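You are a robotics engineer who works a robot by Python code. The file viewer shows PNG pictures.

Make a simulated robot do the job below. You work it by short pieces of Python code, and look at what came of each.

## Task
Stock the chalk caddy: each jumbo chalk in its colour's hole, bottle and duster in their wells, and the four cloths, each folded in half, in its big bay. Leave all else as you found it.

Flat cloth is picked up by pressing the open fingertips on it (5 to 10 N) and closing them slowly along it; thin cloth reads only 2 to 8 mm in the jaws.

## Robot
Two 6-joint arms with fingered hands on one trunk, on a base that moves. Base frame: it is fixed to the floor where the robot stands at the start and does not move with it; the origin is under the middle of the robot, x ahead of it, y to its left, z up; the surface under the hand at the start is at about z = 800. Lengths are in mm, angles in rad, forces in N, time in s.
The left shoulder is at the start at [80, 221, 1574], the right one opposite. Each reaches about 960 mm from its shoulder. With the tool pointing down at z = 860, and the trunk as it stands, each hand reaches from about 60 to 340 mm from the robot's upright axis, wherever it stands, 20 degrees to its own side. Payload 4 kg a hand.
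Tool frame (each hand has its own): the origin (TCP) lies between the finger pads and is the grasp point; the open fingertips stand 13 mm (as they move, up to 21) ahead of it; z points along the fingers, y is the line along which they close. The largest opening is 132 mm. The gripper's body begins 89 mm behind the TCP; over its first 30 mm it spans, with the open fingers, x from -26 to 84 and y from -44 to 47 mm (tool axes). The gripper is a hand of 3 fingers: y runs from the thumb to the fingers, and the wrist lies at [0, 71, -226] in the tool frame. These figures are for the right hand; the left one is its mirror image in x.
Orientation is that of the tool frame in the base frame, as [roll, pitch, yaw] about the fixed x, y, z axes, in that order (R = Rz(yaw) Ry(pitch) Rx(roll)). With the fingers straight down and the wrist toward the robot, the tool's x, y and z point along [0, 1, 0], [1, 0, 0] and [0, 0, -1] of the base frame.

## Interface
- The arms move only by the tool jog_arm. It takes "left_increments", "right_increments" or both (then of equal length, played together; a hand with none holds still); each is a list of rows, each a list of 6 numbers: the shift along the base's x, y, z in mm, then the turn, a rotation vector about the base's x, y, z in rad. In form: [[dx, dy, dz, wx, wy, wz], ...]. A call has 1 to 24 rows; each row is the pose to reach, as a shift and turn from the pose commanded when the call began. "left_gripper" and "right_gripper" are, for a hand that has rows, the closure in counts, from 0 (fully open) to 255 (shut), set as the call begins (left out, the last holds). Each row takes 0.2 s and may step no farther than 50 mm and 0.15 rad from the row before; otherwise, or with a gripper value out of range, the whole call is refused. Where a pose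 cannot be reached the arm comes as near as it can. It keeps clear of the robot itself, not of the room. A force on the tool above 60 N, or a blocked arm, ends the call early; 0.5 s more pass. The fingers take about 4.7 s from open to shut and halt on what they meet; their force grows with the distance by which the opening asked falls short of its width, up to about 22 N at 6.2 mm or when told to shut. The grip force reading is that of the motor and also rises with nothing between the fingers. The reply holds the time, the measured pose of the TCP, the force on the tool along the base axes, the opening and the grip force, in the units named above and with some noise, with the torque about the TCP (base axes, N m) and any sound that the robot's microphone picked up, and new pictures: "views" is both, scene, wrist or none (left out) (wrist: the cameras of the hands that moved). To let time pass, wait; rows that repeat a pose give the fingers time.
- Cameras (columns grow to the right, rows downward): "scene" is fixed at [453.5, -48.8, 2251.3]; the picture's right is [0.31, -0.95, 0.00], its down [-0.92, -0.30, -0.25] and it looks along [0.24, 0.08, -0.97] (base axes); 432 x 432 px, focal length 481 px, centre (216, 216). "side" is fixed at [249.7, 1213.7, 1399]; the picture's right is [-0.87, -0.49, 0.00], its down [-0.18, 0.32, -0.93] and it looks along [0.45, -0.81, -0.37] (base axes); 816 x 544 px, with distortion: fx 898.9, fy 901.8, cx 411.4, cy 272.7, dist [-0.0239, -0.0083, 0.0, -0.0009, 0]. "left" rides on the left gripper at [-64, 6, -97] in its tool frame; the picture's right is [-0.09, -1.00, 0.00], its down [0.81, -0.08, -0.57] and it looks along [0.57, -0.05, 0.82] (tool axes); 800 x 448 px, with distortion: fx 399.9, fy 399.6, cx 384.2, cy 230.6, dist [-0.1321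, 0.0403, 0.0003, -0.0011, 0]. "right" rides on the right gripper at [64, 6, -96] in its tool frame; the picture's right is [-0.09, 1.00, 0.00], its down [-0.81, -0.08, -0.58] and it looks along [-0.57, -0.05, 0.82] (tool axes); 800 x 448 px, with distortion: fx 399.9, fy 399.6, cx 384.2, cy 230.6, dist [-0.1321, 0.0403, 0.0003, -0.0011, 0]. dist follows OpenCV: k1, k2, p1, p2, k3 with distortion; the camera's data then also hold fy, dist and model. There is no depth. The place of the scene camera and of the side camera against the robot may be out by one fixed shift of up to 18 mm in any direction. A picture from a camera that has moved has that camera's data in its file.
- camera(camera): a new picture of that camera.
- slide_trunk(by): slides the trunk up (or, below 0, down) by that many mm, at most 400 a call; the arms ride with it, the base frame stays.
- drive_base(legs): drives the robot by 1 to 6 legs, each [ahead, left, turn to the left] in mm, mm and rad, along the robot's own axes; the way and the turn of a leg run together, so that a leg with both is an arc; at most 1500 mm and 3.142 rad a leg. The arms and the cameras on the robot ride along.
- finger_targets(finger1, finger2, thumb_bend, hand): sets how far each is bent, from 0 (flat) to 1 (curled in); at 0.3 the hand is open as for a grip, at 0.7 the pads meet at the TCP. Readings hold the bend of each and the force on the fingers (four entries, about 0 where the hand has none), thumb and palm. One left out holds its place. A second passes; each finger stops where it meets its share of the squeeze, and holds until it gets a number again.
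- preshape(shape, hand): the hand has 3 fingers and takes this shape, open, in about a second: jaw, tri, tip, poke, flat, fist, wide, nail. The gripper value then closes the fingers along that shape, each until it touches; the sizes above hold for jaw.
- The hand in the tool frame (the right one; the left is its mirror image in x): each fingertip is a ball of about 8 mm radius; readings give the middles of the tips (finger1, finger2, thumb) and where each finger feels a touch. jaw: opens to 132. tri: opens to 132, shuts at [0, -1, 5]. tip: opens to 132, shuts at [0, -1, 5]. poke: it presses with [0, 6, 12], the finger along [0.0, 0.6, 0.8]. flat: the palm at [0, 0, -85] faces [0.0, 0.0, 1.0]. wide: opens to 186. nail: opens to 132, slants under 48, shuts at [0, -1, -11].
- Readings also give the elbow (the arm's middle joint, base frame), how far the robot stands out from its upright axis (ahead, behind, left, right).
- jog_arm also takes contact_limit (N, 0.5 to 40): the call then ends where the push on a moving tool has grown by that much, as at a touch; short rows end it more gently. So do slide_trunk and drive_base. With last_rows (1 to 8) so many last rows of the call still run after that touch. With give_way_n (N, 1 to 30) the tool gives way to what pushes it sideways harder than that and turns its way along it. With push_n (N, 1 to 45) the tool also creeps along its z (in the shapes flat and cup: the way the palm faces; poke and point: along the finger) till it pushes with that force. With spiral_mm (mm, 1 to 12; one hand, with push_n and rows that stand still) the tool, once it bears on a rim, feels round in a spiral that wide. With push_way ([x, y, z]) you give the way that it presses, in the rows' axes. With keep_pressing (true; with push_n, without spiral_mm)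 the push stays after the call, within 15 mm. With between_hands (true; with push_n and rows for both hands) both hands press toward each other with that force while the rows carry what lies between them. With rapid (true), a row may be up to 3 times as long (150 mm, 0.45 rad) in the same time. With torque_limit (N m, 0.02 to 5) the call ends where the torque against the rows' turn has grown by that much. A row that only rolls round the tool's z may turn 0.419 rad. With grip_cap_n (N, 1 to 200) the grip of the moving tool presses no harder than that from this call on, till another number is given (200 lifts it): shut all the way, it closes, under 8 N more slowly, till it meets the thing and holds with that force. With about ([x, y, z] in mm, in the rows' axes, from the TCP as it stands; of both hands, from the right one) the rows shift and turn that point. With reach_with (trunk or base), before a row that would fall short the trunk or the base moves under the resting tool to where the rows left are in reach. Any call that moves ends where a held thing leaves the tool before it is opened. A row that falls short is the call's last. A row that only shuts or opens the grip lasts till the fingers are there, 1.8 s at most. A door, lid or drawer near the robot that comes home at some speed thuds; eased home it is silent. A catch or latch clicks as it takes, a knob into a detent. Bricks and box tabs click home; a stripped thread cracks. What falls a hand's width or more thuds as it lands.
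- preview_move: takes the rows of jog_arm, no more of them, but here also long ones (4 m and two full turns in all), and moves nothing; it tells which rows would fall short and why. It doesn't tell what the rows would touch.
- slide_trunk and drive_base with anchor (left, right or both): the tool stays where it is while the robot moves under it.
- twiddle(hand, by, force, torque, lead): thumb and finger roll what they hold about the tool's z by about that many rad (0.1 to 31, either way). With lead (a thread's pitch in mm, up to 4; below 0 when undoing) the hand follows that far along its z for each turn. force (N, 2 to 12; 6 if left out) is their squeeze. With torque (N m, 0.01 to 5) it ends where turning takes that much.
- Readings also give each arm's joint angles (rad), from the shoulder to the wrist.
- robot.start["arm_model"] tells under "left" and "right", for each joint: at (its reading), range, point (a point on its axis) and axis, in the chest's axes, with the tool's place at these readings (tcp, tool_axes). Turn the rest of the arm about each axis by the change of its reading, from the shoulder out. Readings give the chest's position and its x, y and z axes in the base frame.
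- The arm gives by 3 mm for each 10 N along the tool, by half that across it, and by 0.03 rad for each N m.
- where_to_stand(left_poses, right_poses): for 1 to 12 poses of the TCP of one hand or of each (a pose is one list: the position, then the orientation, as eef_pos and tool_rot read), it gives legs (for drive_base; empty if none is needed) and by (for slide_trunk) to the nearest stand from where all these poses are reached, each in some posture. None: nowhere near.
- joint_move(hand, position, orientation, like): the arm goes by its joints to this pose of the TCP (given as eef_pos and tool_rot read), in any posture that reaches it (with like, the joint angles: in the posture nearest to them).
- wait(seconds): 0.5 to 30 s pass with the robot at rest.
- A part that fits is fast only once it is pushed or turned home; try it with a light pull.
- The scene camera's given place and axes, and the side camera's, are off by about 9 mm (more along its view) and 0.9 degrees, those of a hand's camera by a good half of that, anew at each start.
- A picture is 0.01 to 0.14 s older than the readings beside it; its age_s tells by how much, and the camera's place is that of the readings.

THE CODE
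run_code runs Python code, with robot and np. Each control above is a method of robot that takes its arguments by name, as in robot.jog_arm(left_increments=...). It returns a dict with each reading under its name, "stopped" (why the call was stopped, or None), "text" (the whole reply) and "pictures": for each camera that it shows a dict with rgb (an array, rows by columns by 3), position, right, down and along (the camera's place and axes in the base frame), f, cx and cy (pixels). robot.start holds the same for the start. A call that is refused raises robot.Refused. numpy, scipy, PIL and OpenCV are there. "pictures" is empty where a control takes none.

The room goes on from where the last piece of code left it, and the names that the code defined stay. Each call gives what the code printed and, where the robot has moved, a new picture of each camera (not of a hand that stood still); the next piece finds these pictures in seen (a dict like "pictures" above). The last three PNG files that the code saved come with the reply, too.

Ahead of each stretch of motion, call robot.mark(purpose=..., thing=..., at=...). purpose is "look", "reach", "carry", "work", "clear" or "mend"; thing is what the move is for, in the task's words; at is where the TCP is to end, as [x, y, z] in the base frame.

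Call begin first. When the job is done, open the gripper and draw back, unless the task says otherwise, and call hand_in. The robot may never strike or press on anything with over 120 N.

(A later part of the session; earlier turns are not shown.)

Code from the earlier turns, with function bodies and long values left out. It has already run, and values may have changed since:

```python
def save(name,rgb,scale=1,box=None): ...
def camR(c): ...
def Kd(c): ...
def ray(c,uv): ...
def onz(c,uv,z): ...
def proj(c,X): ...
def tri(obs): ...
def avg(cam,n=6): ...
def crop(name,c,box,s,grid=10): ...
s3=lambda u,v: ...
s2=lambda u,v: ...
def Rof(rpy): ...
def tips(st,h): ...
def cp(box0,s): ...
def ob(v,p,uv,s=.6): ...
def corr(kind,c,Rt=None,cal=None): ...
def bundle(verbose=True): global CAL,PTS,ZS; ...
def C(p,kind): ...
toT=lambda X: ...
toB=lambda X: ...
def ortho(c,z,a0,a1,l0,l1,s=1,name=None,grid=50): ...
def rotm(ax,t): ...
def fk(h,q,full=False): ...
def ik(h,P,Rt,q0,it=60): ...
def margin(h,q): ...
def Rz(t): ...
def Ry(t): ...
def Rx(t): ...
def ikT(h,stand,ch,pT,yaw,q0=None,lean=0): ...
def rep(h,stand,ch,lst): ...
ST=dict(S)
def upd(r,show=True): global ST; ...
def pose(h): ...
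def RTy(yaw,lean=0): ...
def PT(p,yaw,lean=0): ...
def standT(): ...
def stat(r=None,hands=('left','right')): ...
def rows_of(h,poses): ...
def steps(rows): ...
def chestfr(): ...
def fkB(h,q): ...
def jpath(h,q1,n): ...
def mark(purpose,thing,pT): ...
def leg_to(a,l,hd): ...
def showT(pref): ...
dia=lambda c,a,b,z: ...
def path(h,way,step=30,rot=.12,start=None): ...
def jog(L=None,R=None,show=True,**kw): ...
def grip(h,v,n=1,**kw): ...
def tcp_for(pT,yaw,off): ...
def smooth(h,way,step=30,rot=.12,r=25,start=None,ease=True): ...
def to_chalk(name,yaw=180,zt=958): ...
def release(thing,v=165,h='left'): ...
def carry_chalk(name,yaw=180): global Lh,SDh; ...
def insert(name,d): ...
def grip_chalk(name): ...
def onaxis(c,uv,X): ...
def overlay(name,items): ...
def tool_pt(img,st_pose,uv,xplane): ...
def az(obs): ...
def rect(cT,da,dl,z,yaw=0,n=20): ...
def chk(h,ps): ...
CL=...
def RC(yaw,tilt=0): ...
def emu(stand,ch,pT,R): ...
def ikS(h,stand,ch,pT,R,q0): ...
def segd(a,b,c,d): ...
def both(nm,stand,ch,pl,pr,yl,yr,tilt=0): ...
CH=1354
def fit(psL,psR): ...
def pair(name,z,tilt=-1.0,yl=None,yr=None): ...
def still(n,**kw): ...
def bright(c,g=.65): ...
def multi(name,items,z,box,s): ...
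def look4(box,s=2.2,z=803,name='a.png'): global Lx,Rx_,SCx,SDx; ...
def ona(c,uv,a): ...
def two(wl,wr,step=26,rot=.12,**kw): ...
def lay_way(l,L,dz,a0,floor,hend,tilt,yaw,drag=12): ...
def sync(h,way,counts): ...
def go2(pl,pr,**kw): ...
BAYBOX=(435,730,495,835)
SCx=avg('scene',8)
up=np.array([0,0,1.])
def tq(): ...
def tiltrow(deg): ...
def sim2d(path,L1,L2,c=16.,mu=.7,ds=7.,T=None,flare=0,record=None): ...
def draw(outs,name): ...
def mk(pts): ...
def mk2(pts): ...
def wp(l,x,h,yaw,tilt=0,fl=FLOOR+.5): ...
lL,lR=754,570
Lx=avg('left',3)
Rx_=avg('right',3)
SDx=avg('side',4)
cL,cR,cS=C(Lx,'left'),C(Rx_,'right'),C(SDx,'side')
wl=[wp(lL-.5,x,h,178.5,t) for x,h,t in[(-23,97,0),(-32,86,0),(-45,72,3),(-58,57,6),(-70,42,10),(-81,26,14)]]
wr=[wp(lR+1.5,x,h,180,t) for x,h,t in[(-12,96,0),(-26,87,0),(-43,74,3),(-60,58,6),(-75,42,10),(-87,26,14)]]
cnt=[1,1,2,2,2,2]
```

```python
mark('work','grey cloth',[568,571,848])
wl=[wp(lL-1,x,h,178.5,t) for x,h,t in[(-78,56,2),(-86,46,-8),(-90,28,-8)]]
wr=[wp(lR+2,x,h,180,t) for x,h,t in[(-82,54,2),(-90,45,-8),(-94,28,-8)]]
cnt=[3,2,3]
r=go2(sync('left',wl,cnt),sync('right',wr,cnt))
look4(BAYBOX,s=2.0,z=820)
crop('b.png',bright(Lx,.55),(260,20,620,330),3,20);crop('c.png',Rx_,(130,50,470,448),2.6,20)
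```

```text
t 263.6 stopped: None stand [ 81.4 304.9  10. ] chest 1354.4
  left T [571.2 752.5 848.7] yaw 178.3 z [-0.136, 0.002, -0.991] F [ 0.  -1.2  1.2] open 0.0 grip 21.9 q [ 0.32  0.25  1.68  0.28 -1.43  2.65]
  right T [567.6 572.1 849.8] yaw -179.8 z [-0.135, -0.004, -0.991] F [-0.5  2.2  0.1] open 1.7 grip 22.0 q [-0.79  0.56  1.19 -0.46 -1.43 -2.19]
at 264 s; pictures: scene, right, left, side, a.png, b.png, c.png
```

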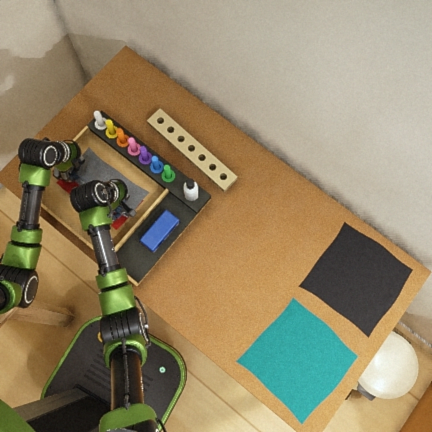

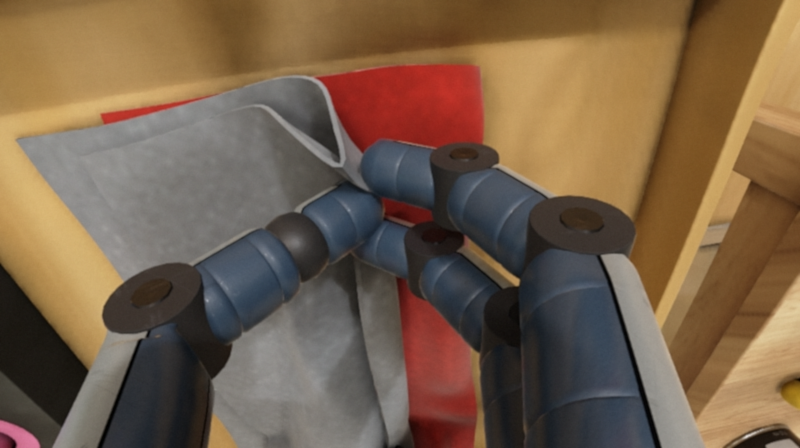

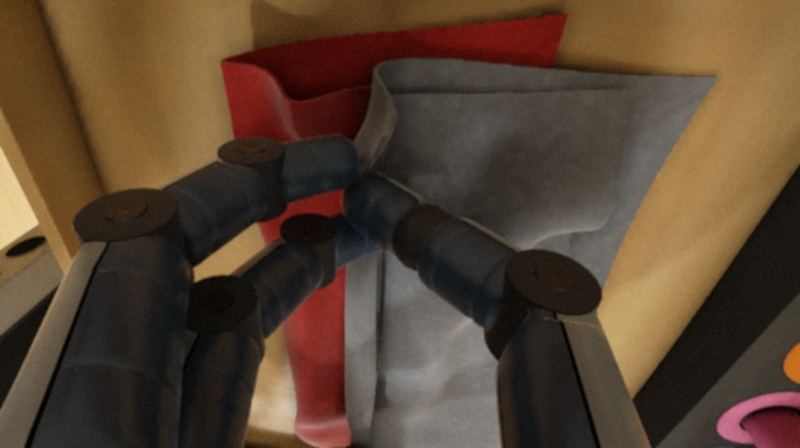

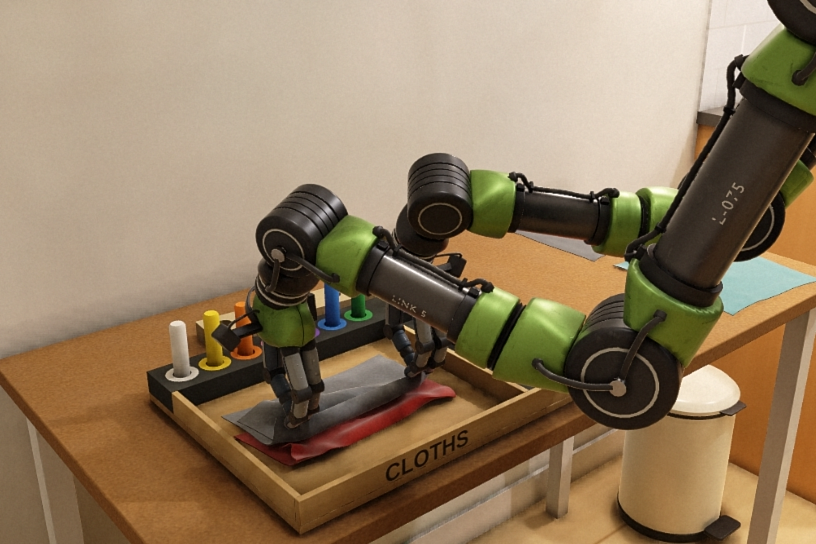

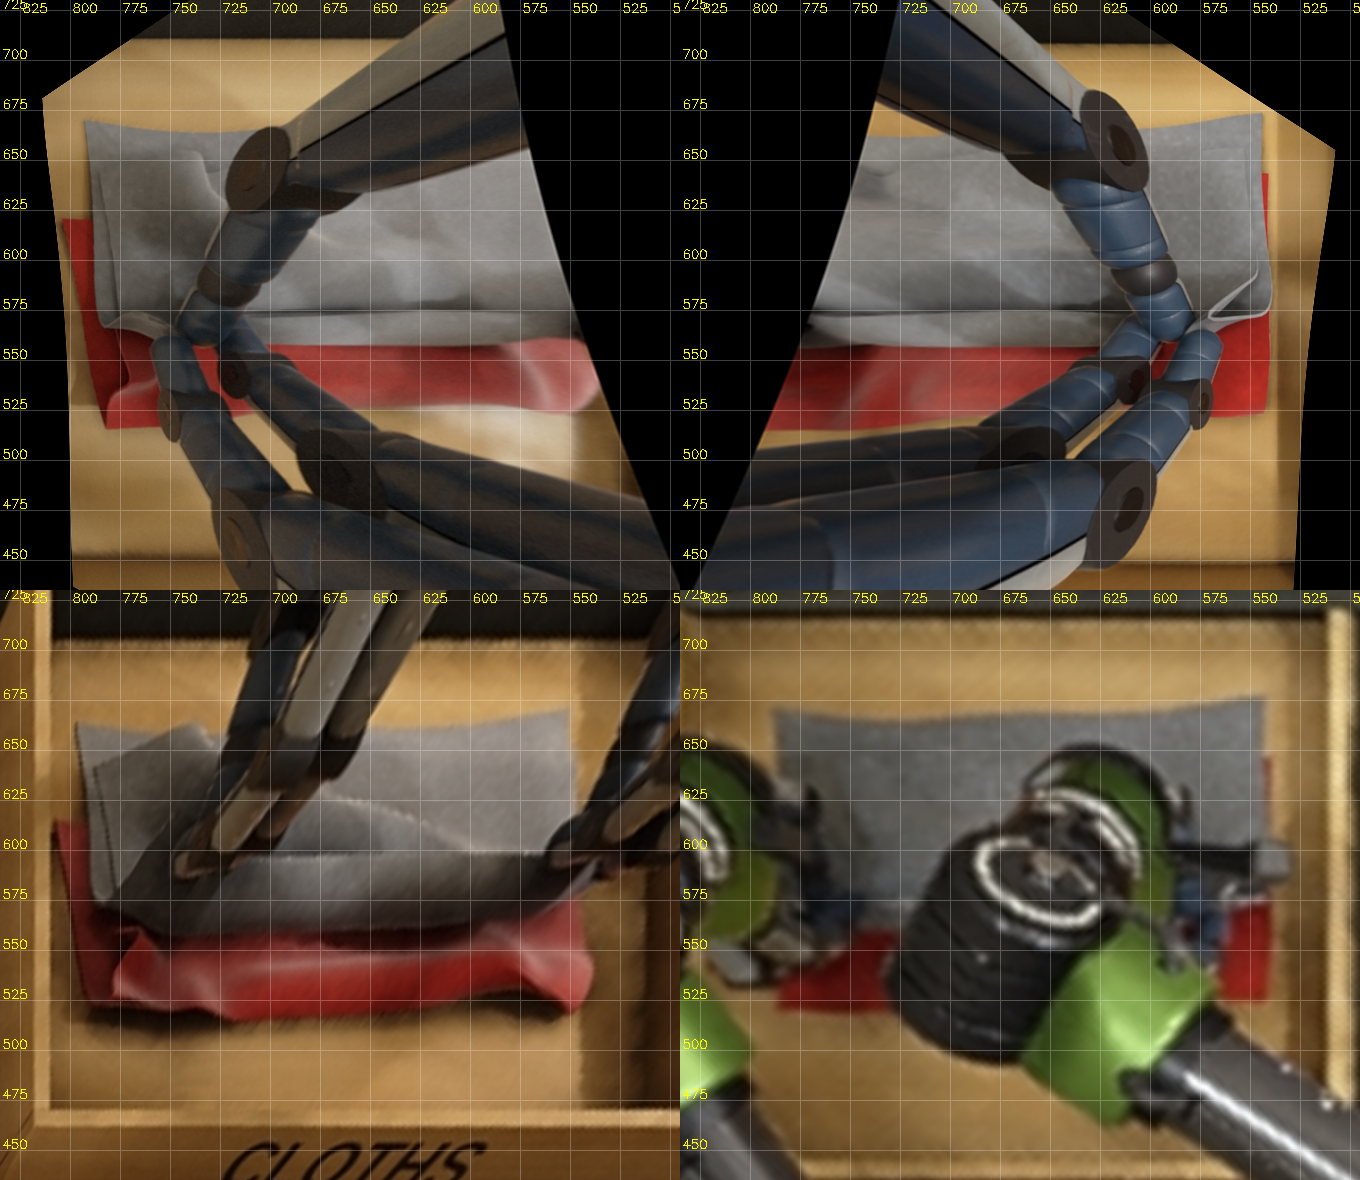

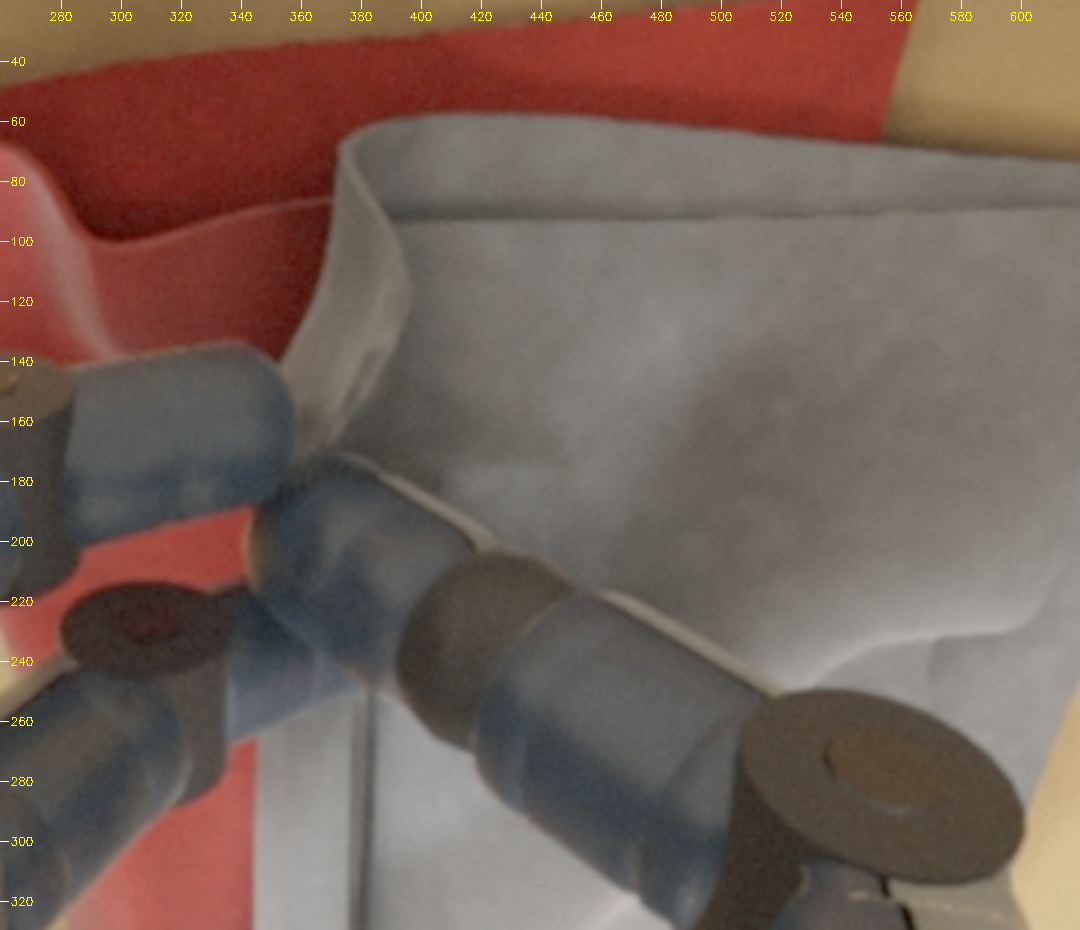

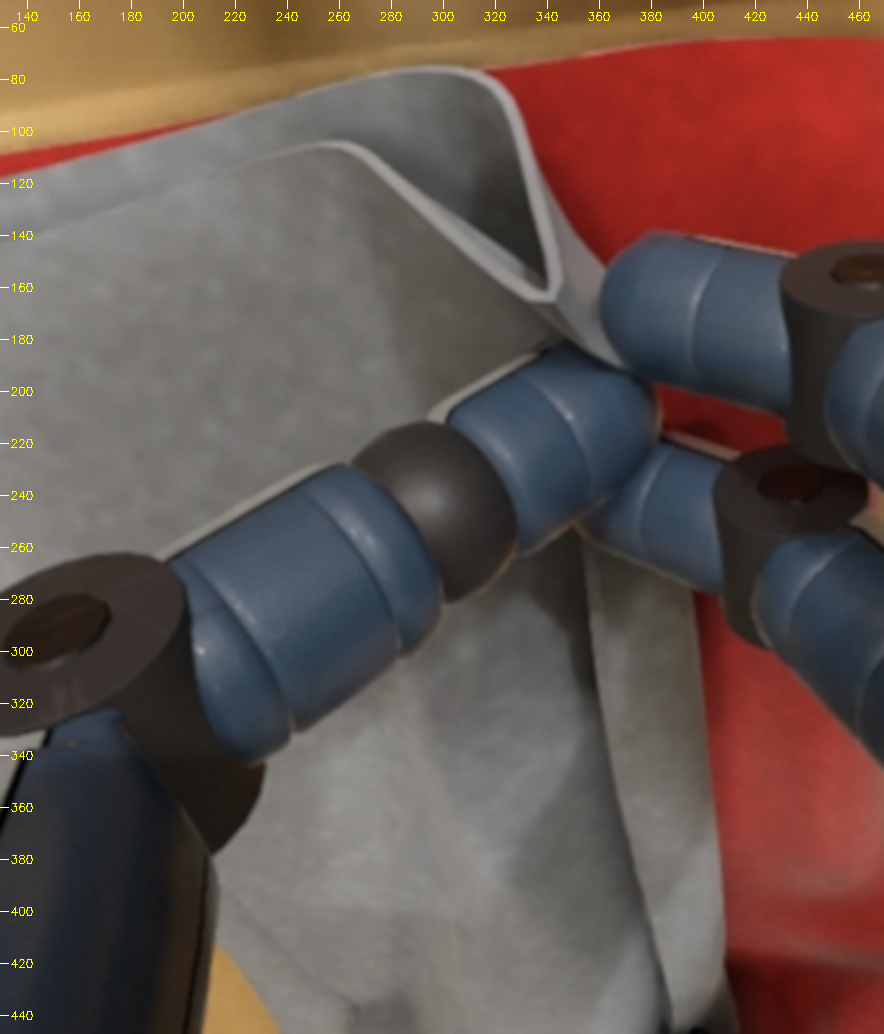

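```python
mark('carry','grey cloth',[558,572,843])
wl=[wp(lL-1,-99,22,178.5,6)];wr=[wp(lR+2,-103,22,180,6)]
r=go2(sync('left',wl,[3]),sync('right',wr,[3]))
mark('clear','grey cloth',[590,573,985])
r=still(5,left_gripper=200,right_gripper=200)
look4(BAYBOX,s=2.0,z=820)
```

```text
t 265.5 stopped: None stand [ 81.4 304.9  10. ] chest 1354.4
  left T [559.7 753.1 845.1] yaw 178.6 z [0.101, -0.002, -0.995] F [-0.7 -2.   0.4] open 0.0 grip 22.4 q [ 0.4   0.1   1.82  0.44 -1.24  2.55]
  right T [555.6 572.  843.7] yaw -179.8 z [0.102, 0.002, -0.995] F [ 0.6  1.7 -0.1] open 1.7 grip 22.0 q [-0.89  0.45  1.31 -0.7  -1.36 -2.07]
t 267.3 stopped: None stand [ 81.4 304.9  10. ] chest 1354.3
  left T [559.9 753.6 844.6] yaw 178.7 z [0.099, -0.0, -0.995] F [-0.6  0.3  0.3] open 29.3 grip 0.1 q [ 0.4   0.1   1.81  0.44 -1.24  2.55]
  right T [555.7 571.5 844.2] yaw -179.8 z [0.101, 0.002, -0.995] F [0.5 0.5 0. ] open 28.7 grip 0.1 q [-0.89  0.45  1.32 -0.69 -1.36 -2.07]
   left [[-12.0, 22.0, 5.2], [12.3, 22.5, 5.5], [0.3, -24.2, 3.4]] [0.0, 0.0, 0.0, 0.0, 0.1, 0.0]
   right [[12.6, 21.9, 5.4], [-11.3, 22.6, 5.7], [-0.9, -23.8, 4.1]] [0.0, 0.0, 0.0, 0.0, 0.0, 0.0]
at 267 s; pictures: scene, right, left, side, a.png
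```

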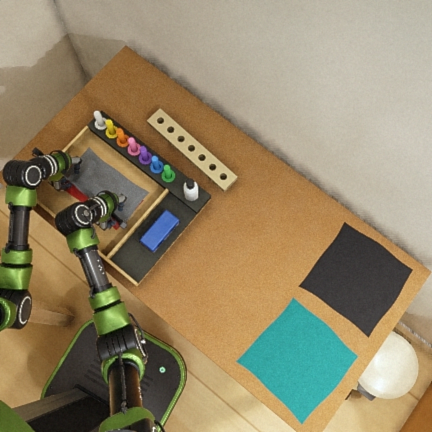

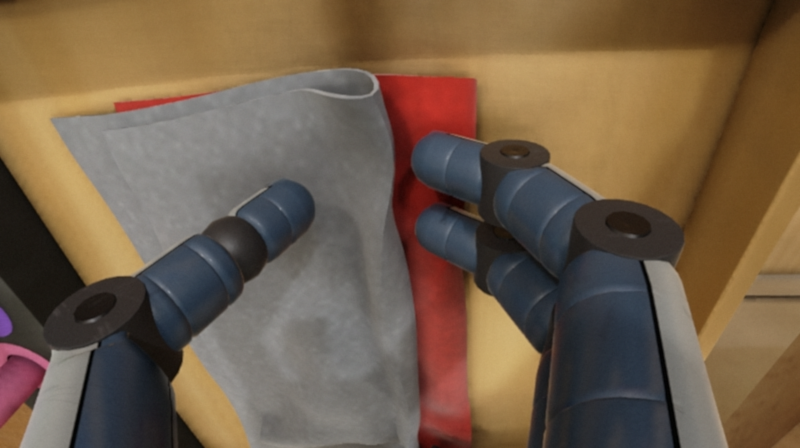

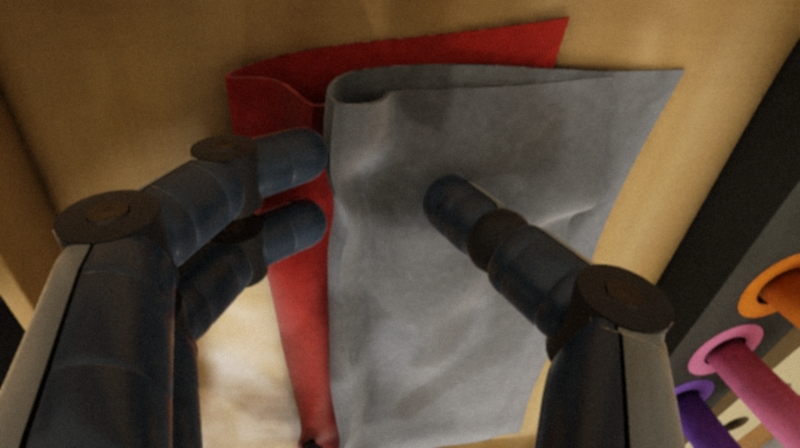

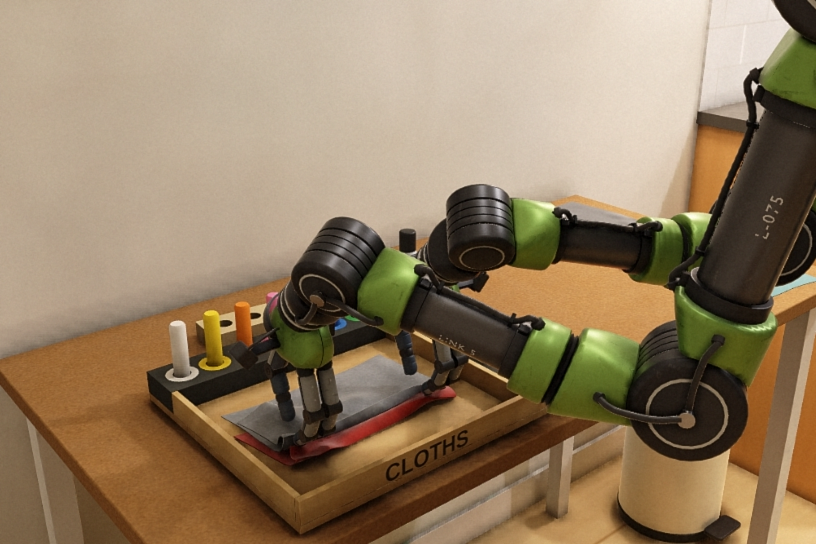

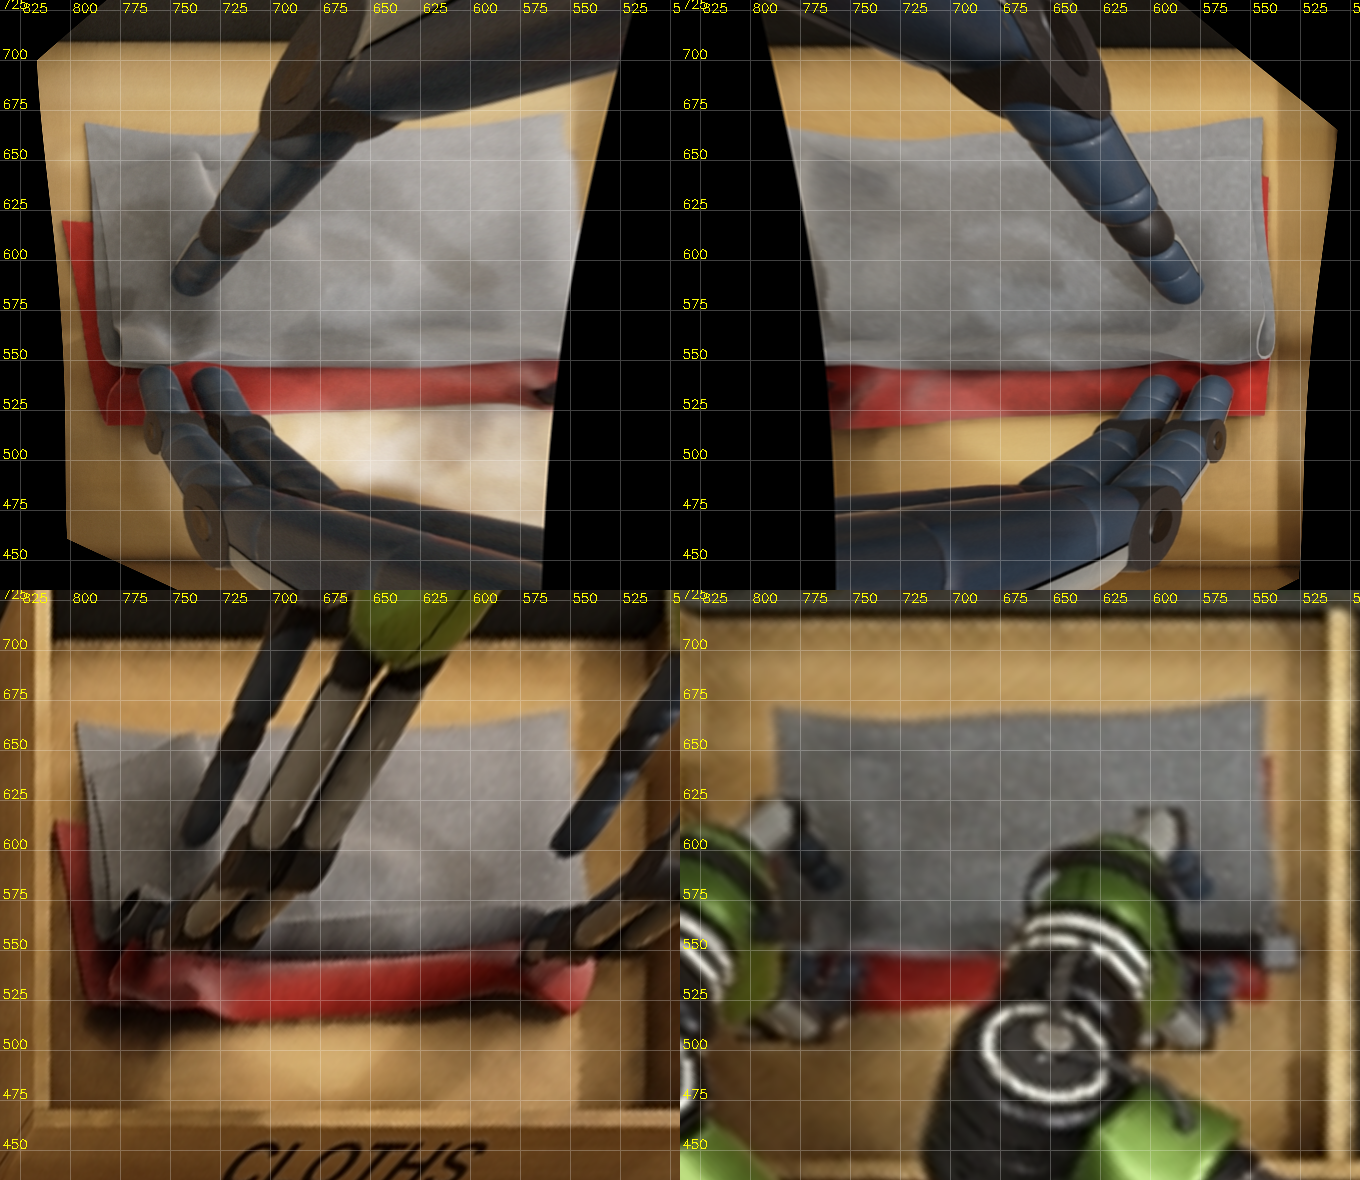

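```python
for st in [(50,-280,0),(40,-300,0),(60,-240,-5),(30,-260,0)]:
    print(st)
    both('pick',st,CH,(564,-20,815),(549,-208,815),175.5,177,0)
    both('over',st,CH,(564,-20,905),(549,-208,905),175.5,177,0)
    both('lift',st,CH,(560,0,1000),(535,-183,1000),171,173,0)
for st in [(170,-280,0),(165,-300,0)]:
    print(st)
    both('pick',st,CH,(853,-21,815),(858,-209,815),178,180,0)
    both('over',st,CH,(853,-21,905),(858,-209,905),178,180,0)
```

```text
(50, -280, 0)
pick      L [ 0.12 -0.03  1.89  0.14 -1.18  2.93] 0.000 R [-0.71  0.21  1.6  -0.48 -1.3  -2.37] 0.000 m 0.07 0.63 forearms 187 elb [152. -56. 979.] [ 213. -426.  996.]
over      L [ 0.12  0.05  2.08  0.13 -1.44  2.97] 0.000 R [-0.71  0.27  1.79 -0.46 -1.52 -2.49] 0.000 m 0.03 0.49 forearms 187 elb [180. -53. 982.] [ 230. -412. 1004.]
lift      L [ 0.19  0.2   2.22  0.23 -1.75  2.91] 0.000 R [-0.77  0.41  1.88 -0.54 -1.78 -2.5 ] 0.000 m 0.09 0.23 forearms 182 elb [234. -38. 995.] [ 258. -371. 1027.]
(40, -300, 0)
pick      L [ 0.17  0.    1.85  0.17 -1.18  2.88] 0.000 R [-0.73  0.27  1.52 -0.49 -1.29 -2.35] 0.000 m 0.12 0.66 forearms 185 elb [154. -73. 980.] [ 217. -431. 1003.]
over      L [ 0.17  0.08  2.04  0.16 -1.44  2.93] 0.000 R [-0.73  0.32  1.71 -0.47 -1.51 -2.46] 0.000 m 0.08 0.50 forearms 186 elb [181. -68. 984.] [ 231. -419. 1011.]
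lift      L [ 0.24  0.23  2.17  0.25 -1.74  2.87] 0.000 R [-0.79  0.46  1.8  -0.54 -1.76 -2.47] 0.000 m 0.13 0.25 forearms 180 elb [234. -51. 998.] [ 257. -379. 1036.]
(60, -240, -5)
pick      L [ 0.13 -0.11  1.98  0.08 -1.17  3.  ] 0.018 R [-0.72  0.17  1.65 -0.44 -1.28 -2.44] 0.000 m 0.00 0.56 forearms 189 elb [150. -27. 978.] [ 199. -406.  992.]
over      L [ 0.13 -0.03  2.17  0.08 -1.45  3.  ] 0.041 R [-0.72  0.24  1.83 -0.42 -1.5  -2.55] 0.000 m 0.00 0.45 forearms 189 elb [180. -26. 979.] [ 217. -393.  999.]
lift      L [ 0.2   0.12  2.32  0.18 -1.76  2.96] 0.000 R [-0.79  0.38  1.93 -0.5  -1.78 -2.56] 0.000 m 0.04 0.23 forearms 184 elb [238. -17. 987.] [ 249. -354. 1021.]
(30, -260, 0)
pick      L [ 0.07  0.02  1.84  0.1  -1.17  2.99] 0.000 R [-0.65  0.22  1.59 -0.45 -1.27 -2.43] 0.000 m 0.01 0.57 forearms 189 elb [150. -37. 980.] [ 200. -410.  997.]
over      L [ 0.07  0.09  2.03  0.09 -1.43  3.  ] 0.016 R [-0.65  0.28  1.77 -0.43 -1.49 -2.53] 0.000 m 0.00 0.47 forearms 189 elb [177. -35. 985.] [ 217. -397. 1005.]
lift      L [ 0.13  0.23  2.16  0.19 -1.72  2.95] 0.000 R [-0.71  0.42  1.87 -0.5  -1.76 -2.54] 0.000 m 0.06 0.25 forearms 183 elb [228. -23. 999.] [ 247. -359. 1028.]
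(170, -280, 0)
pick      L [ 0.08  0.42  1.29  0.08 -1.02  3.  ] 0.010 R [-0.5   0.7   0.83 -0.39 -0.93 -2.5 ] 0.000 m 0.00 0.50 forearms 190 elb [ 434.  -45. 1029.] [ 483. -372. 1093.]
over      L [ 0.08  0.46  1.49  0.08 -1.26  3.  ] 0.032 R [-0.5   0.69  1.1  -0.34 -1.18 -2.61] 0.000 m 0.00 0.39 forearms 190 elb [ 447.  -44. 1037.] [ 481. -373. 1091.]
(165, -300, 0)
pick      L [ 0.11  0.45  1.25  0.11 -1.01  2.97] 0.000 R [-0.52  0.77  0.7  -0.43 -0.89 -2.45] 0.000 m 0.03 0.56 forearms 190 elb [ 435.  -57. 1033.] [ 490. -377. 1113.]
over      L [ 0.11  0.48  1.46  0.1  -1.25  3.  ] 0.000 R [-0.52  0.74  1.01 -0.36 -1.15 -2.57] 0.000 m 0.01 0.43 forearms 190 elb [ 447.  -56. 1041.] [ 484. -381. 1105.]
at 267 s; pictures: none, as the robot has not moved
```

```python
TEALST=(40,-300,0)
eL=emu(TEALST,CH,(560,-12,915),RC(173));eR=emu(TEALST,CH,(543,-198,915),RC(176))
print(toT(eL[0]).round(),toT(eR[0]).round())
mark('clear','grey cloth',toT(eR[0]))
wl=[(toB([553,753,858]),RC(178.6,5),8),(toB([552,745,900]),RC(180,2),30),eL]
wr=[(toB([550,571.5,858]),RC(180,5),8),(toB([551,564,900]),RC(182,2),30),eR]
r=two(wl,wr,step=24,left_gripper=172,right_gripper=172)
Lx=avg('left',3);Rx_=avg('right',3)
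```

```text
[543. 679. 915.] [559. 493. 915.]
t 269.2 stopped: None stand [ 81.4 304.9  10. ] chest 1354.4
  left T [543.5 678.8 915.3] yaw -177.3 z [0.006, -0.002, -1.0] F [-0.3  1.1 -0.1] open 42.9 grip 0.1 q [ 0.21  0.09  2.07  0.22 -1.48  2.86]
  right T [558.7 492.9 915.7] yaw -174.4 z [0.006, 0.001, -1.0] F [ 0.5  0.1 -0.4] open 42.3 grip 0.1 q [-0.76  0.35  1.72 -0.5  -1.54 -2.43]
at 269 s; pictures: scene, right, left, side
```

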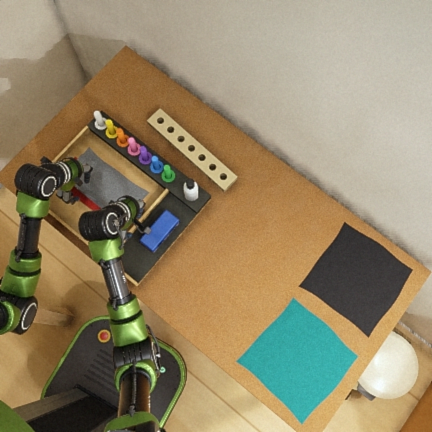

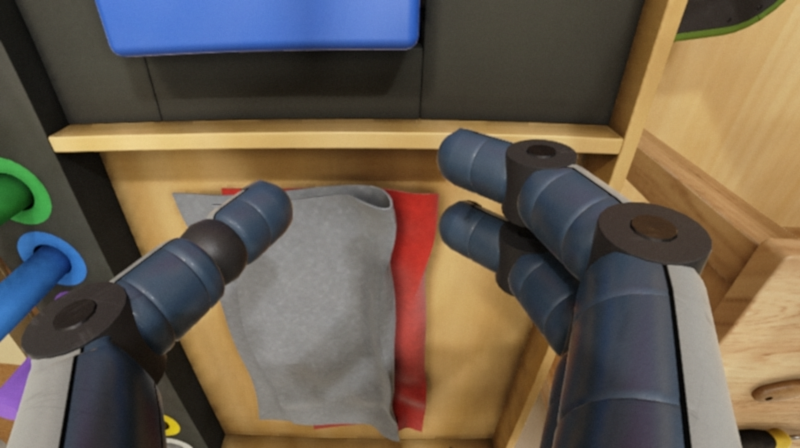

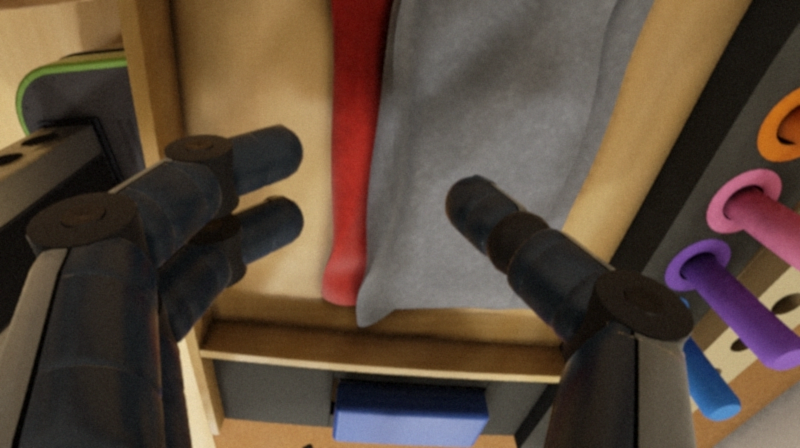

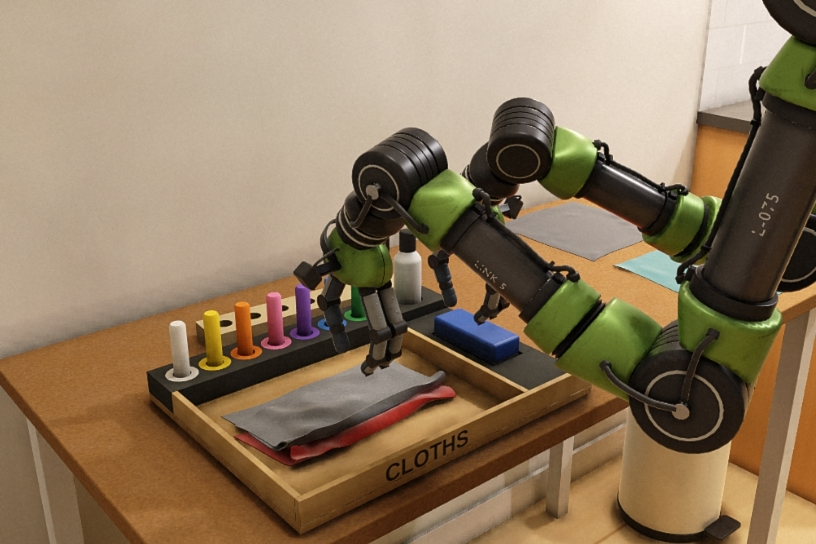

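```python
mark('reach','teal cloth',[549,-208,815])
upd(robot.drive_base(legs=[leg_to(*TEALST)]))
TBOX=(415,725,-265,55)
look4(TBOX,s=2.0,z=803)
ortho(C(SCx,'scene'),820,*BAYBOX,2.5,'b.png',25)
```

```text
t 272.4 stopped: None stand [  45.  -296.2    0.3] chest 1354.3
  left T [560.4  -4.5 915.9] yaw 173.1 z [0.006, -0.001, -1.0] F [-0.7  0.3  0.2] open 42.9 grip 0.1 q [ 0.21  0.09  2.07  0.22 -1.48  2.86]
  right T [ 544.7 -190.2  915.6] yaw 175.9 z [0.004, 0.002, -1.0] F [ 0.4  0.1 -0.1] open 42.3 grip 0.0 q [-0.76  0.35  1.71 -0.5  -1.54 -2.43]
at 272 s; pictures: scene, right, left, side, a.png, b.png
```

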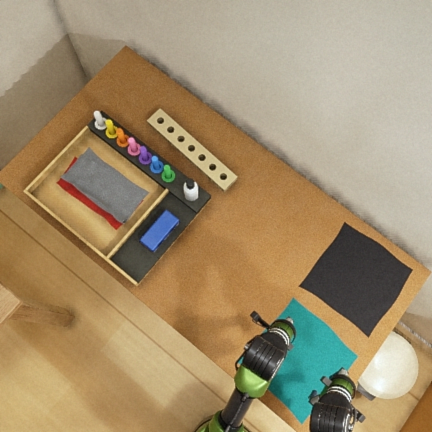

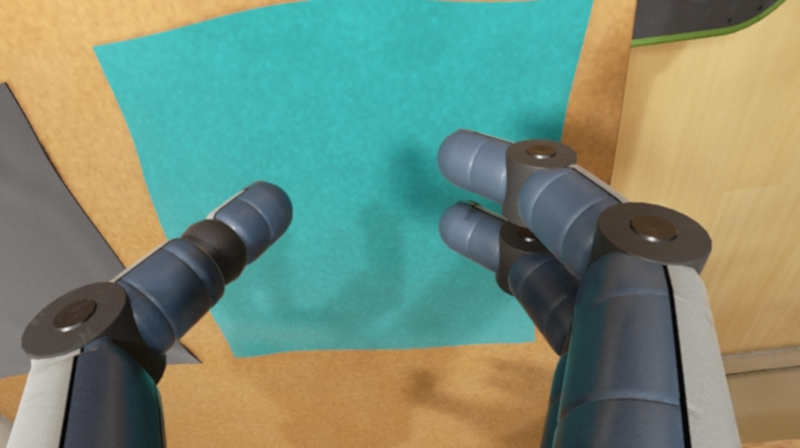

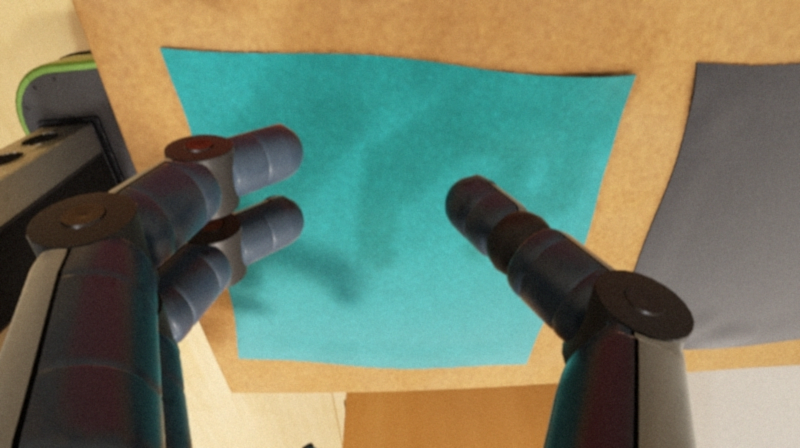

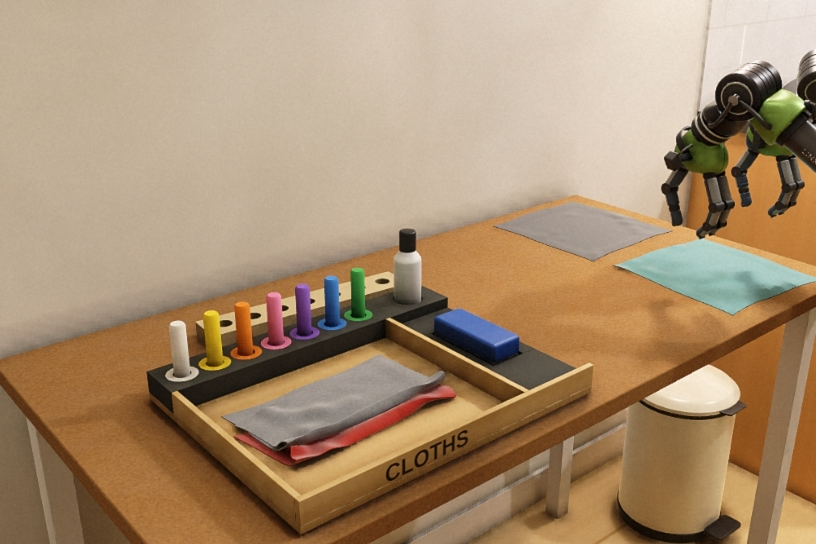

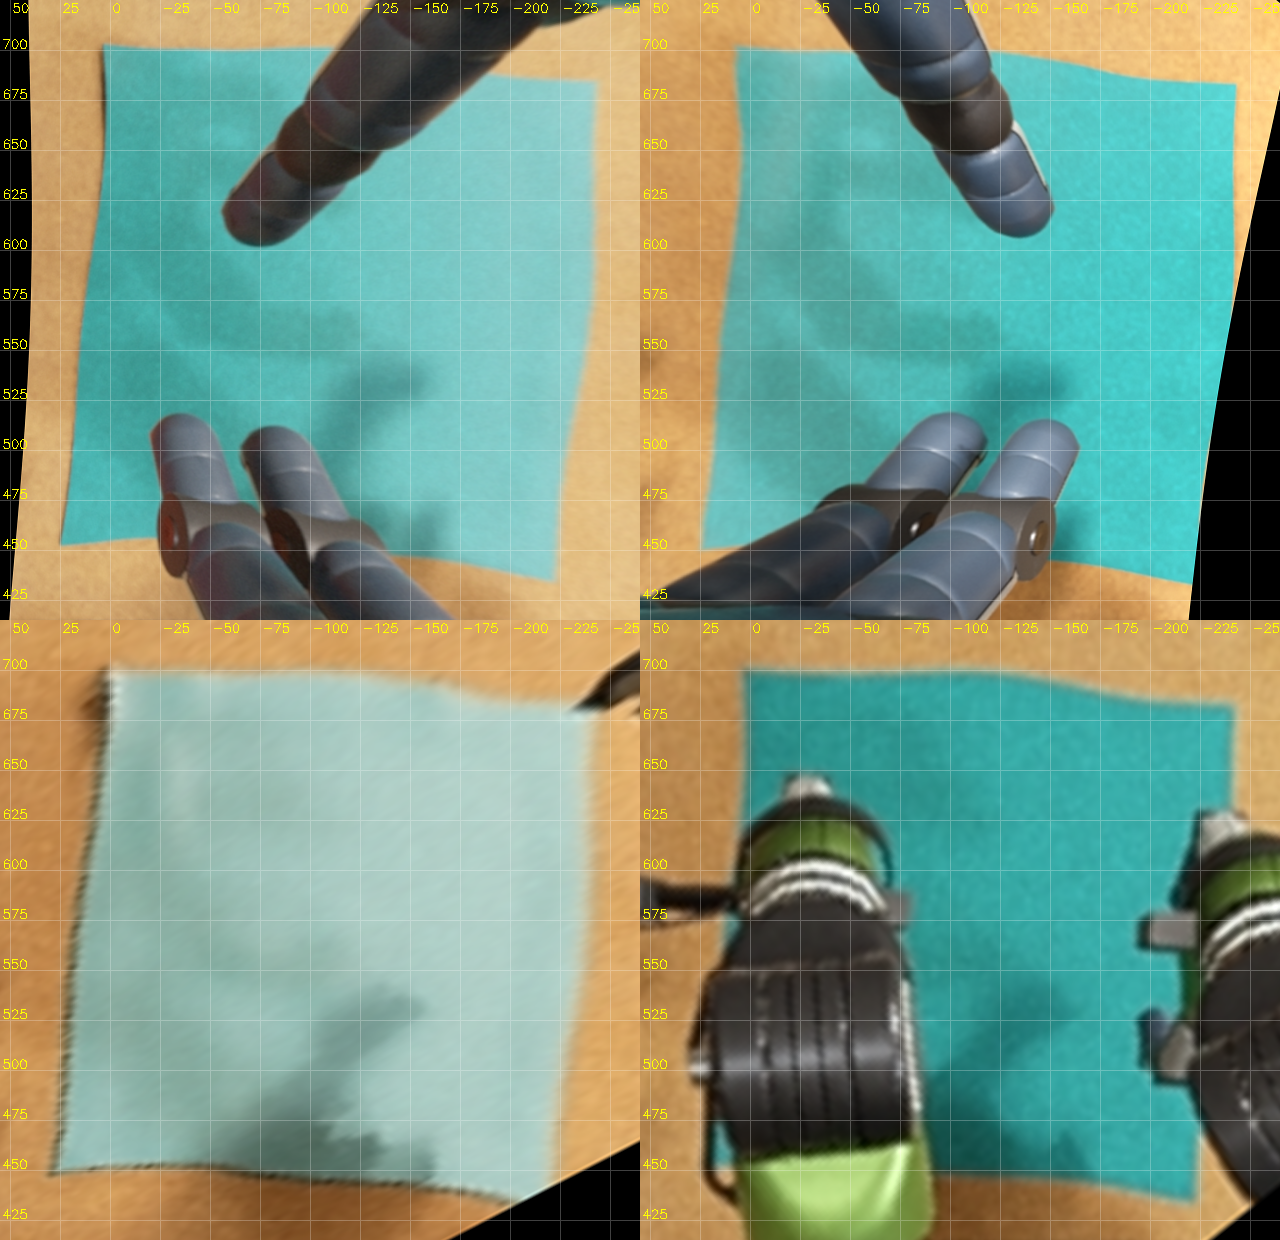

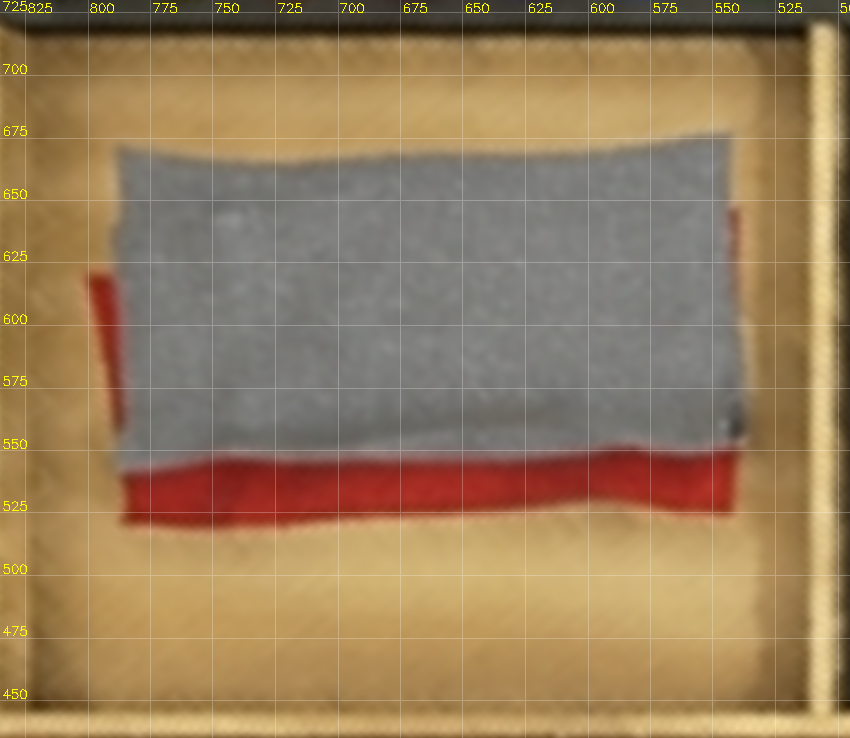

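```python
CL['teal']=((565,-17),(548,-205))
(pl,Rl),(pr,Rr)=pair('teal',818.5,-.45,175,175.5)
r=two([(pl+up*30,Rl,20),(pl,Rl)],[(pr+up*30,Rr,20),(pr,Rr)],step=26);tq()
M0={h:(toT(ST[h+'_force']),toT(ST[h+'_ft_torque'])) for h in('left','right')}
mark('work','teal cloth',[548,-205,815])
r=still(5,push_n=5);tq()
```

```text
t 274.7 stopped: None stand [  37.8 -297.4    0.4] chest 1354.3
  left T [564.4 -15.3 817.7] yaw 174.9 z [-0.009, -0.001, -1.0] F [-0.3  0.7  0.8] open 42.9 grip 0.0 q [ 0.17  0.01  1.86  0.18 -1.2   2.87]
  right T [ 547.2 -202.   818.2] yaw 175.5 z [-0.011, -0.001, -1.0] F [-0.4 -0.  -0.4] open 42.3 grip 0.1 q [-0.73  0.27  1.54 -0.5  -1.32 -2.32]
   left F [-0.3  0.7  0.8] M [-0.12 -0.02  0.01] centre of press (a,l) mm [  30. -149.]
   right F [-0.4 -0.  -0.4] M [ 0.01 -0.07  0.01] centre of press (a,l) mm [138.  31.]
t 275.9 stopped: None stand [  37.8 -297.4    0.4] chest 1354.5
  left T [564.3 -15.4 814.9] yaw 175.0 z [-0.007, 0.001, -1.0] F [-0.6 -0.6  5.7] open 43.5 grip 0.1 q [ 0.17  0.01  1.85  0.18 -1.19  2.87]
  right T [ 547.5 -201.9  814.8] yaw 175.5 z [-0.006, 0.003, -1.0] F [-0.3  1.5  5.1] open 43.2 grip 0.2 q [-0.73  0.27  1.52 -0.5  -1.31 -2.32]
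   left [[-12.1, 28.9, 4.8], [12.7, 28.5, 5.1], [0.2, -29.7, 4.4]] [0.1, 0.0, 0.0, 0.1, 0.1, 0.1]
   right [[12.4, 28.7, 5.0], [-12.0, 29.2, 4.5], [-0.1, -30.7, 4.2]] [0.0, 0.0, 0.0, 0.1, 2.5, 0.0]
   left F [-0.6 -0.6  5.7] M [0.04 0.01 0.02] centre of press (a,l) mm [-2.  7.]
   right F [-0.3  1.5  5.1] M [0.06 0.07 0.  ] centre of press (a,l) mm [-13.  12.]
at 276 s; pictures: scene, right, left, side
```

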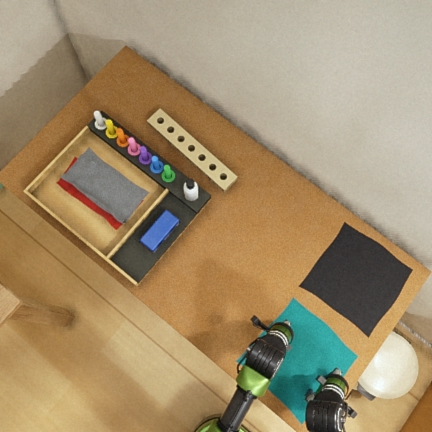

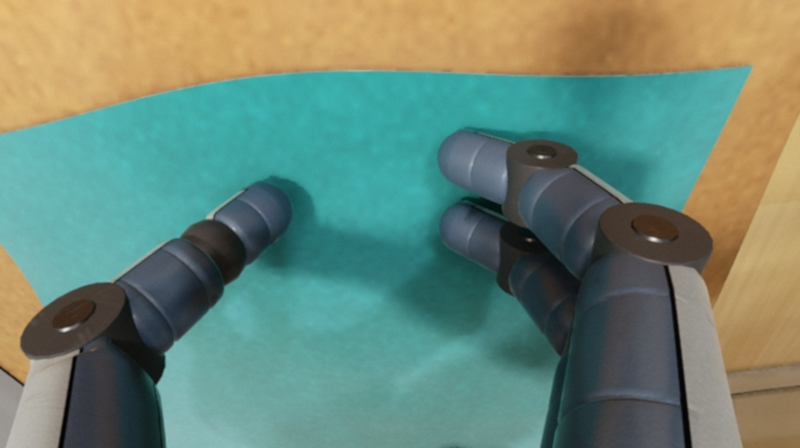

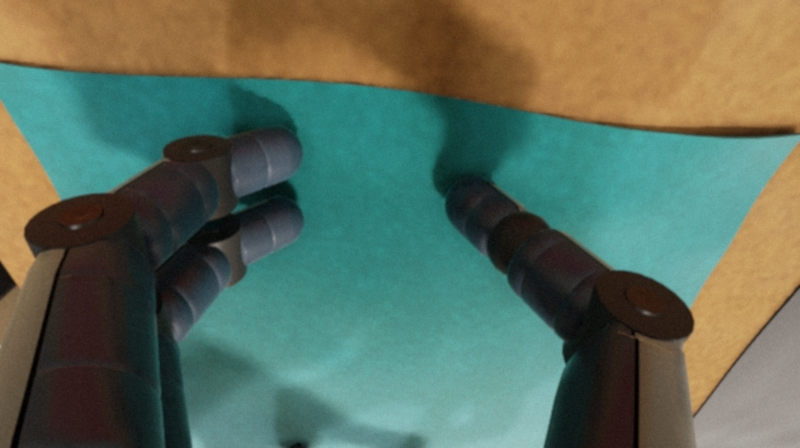

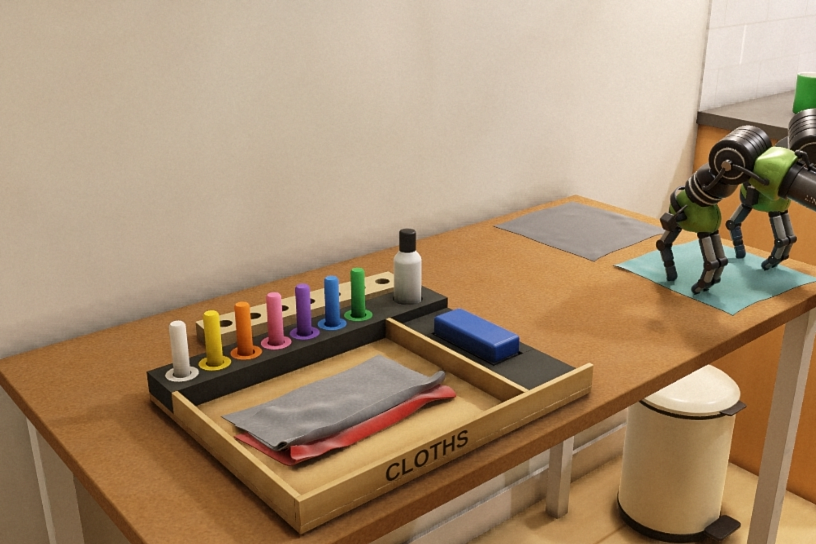

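```python
for h in('left','right'):
    r=upd(robot.finger_targets(thumb_bend=.68,hand=h),False);stat(r,[h]);print(ST[h+'_fingertips'],ST[h+'_finger forces'])
tq();look4(TBOX,s=2.0,z=803)
```

```text
t 277.3 stopped: None stand [  37.8 -297.4    0.4] chest 1354.4
  left T [564.9 -15.4 814.5] yaw 175.0 z [-0.007, 0.001, -1.0] F [0.8 0.4 4.2] open 20.6 grip 0.2 q [ 0.17  0.01  1.85  0.18 -1.19  2.87]
[[-11.9, 27.4, 5.4], [11.9, 27.5, 4.7], [1.0, -5.4, 1.6]] [0.1, 0.0, 0.0, 0.0, 0.0, 0.1]
t 278.7 stopped: None stand [  37.8 -297.4    0.4] chest 1354.4
  right T [ 549.6 -201.9  816.3] yaw 175.5 z [0.002, 0.002, -1.0] F [3.2 0.1 6.4] open 39.4 grip 3.1 q [-0.73  0.27  1.53 -0.51 -1.31 -2.32]
[[11.3, 30.0, 5.6], [-12.0, 29.2, 4.5], [0.7, -23.2, 5.2]] [0.0, 0.0, 0.0, 0.1, 6.3, 0.1]
   left F [1.3 0.4 6.4] M [-0.08 -0.13 -0.01] centre of press (a,l) mm [ 20. -13.]
   right F [3.2 0.1 6.4] M [-0.03 -0.27  0.01] centre of press (a,l) mm [42. -4.]
at 279 s; pictures: scene, right, left, side, a.png
```

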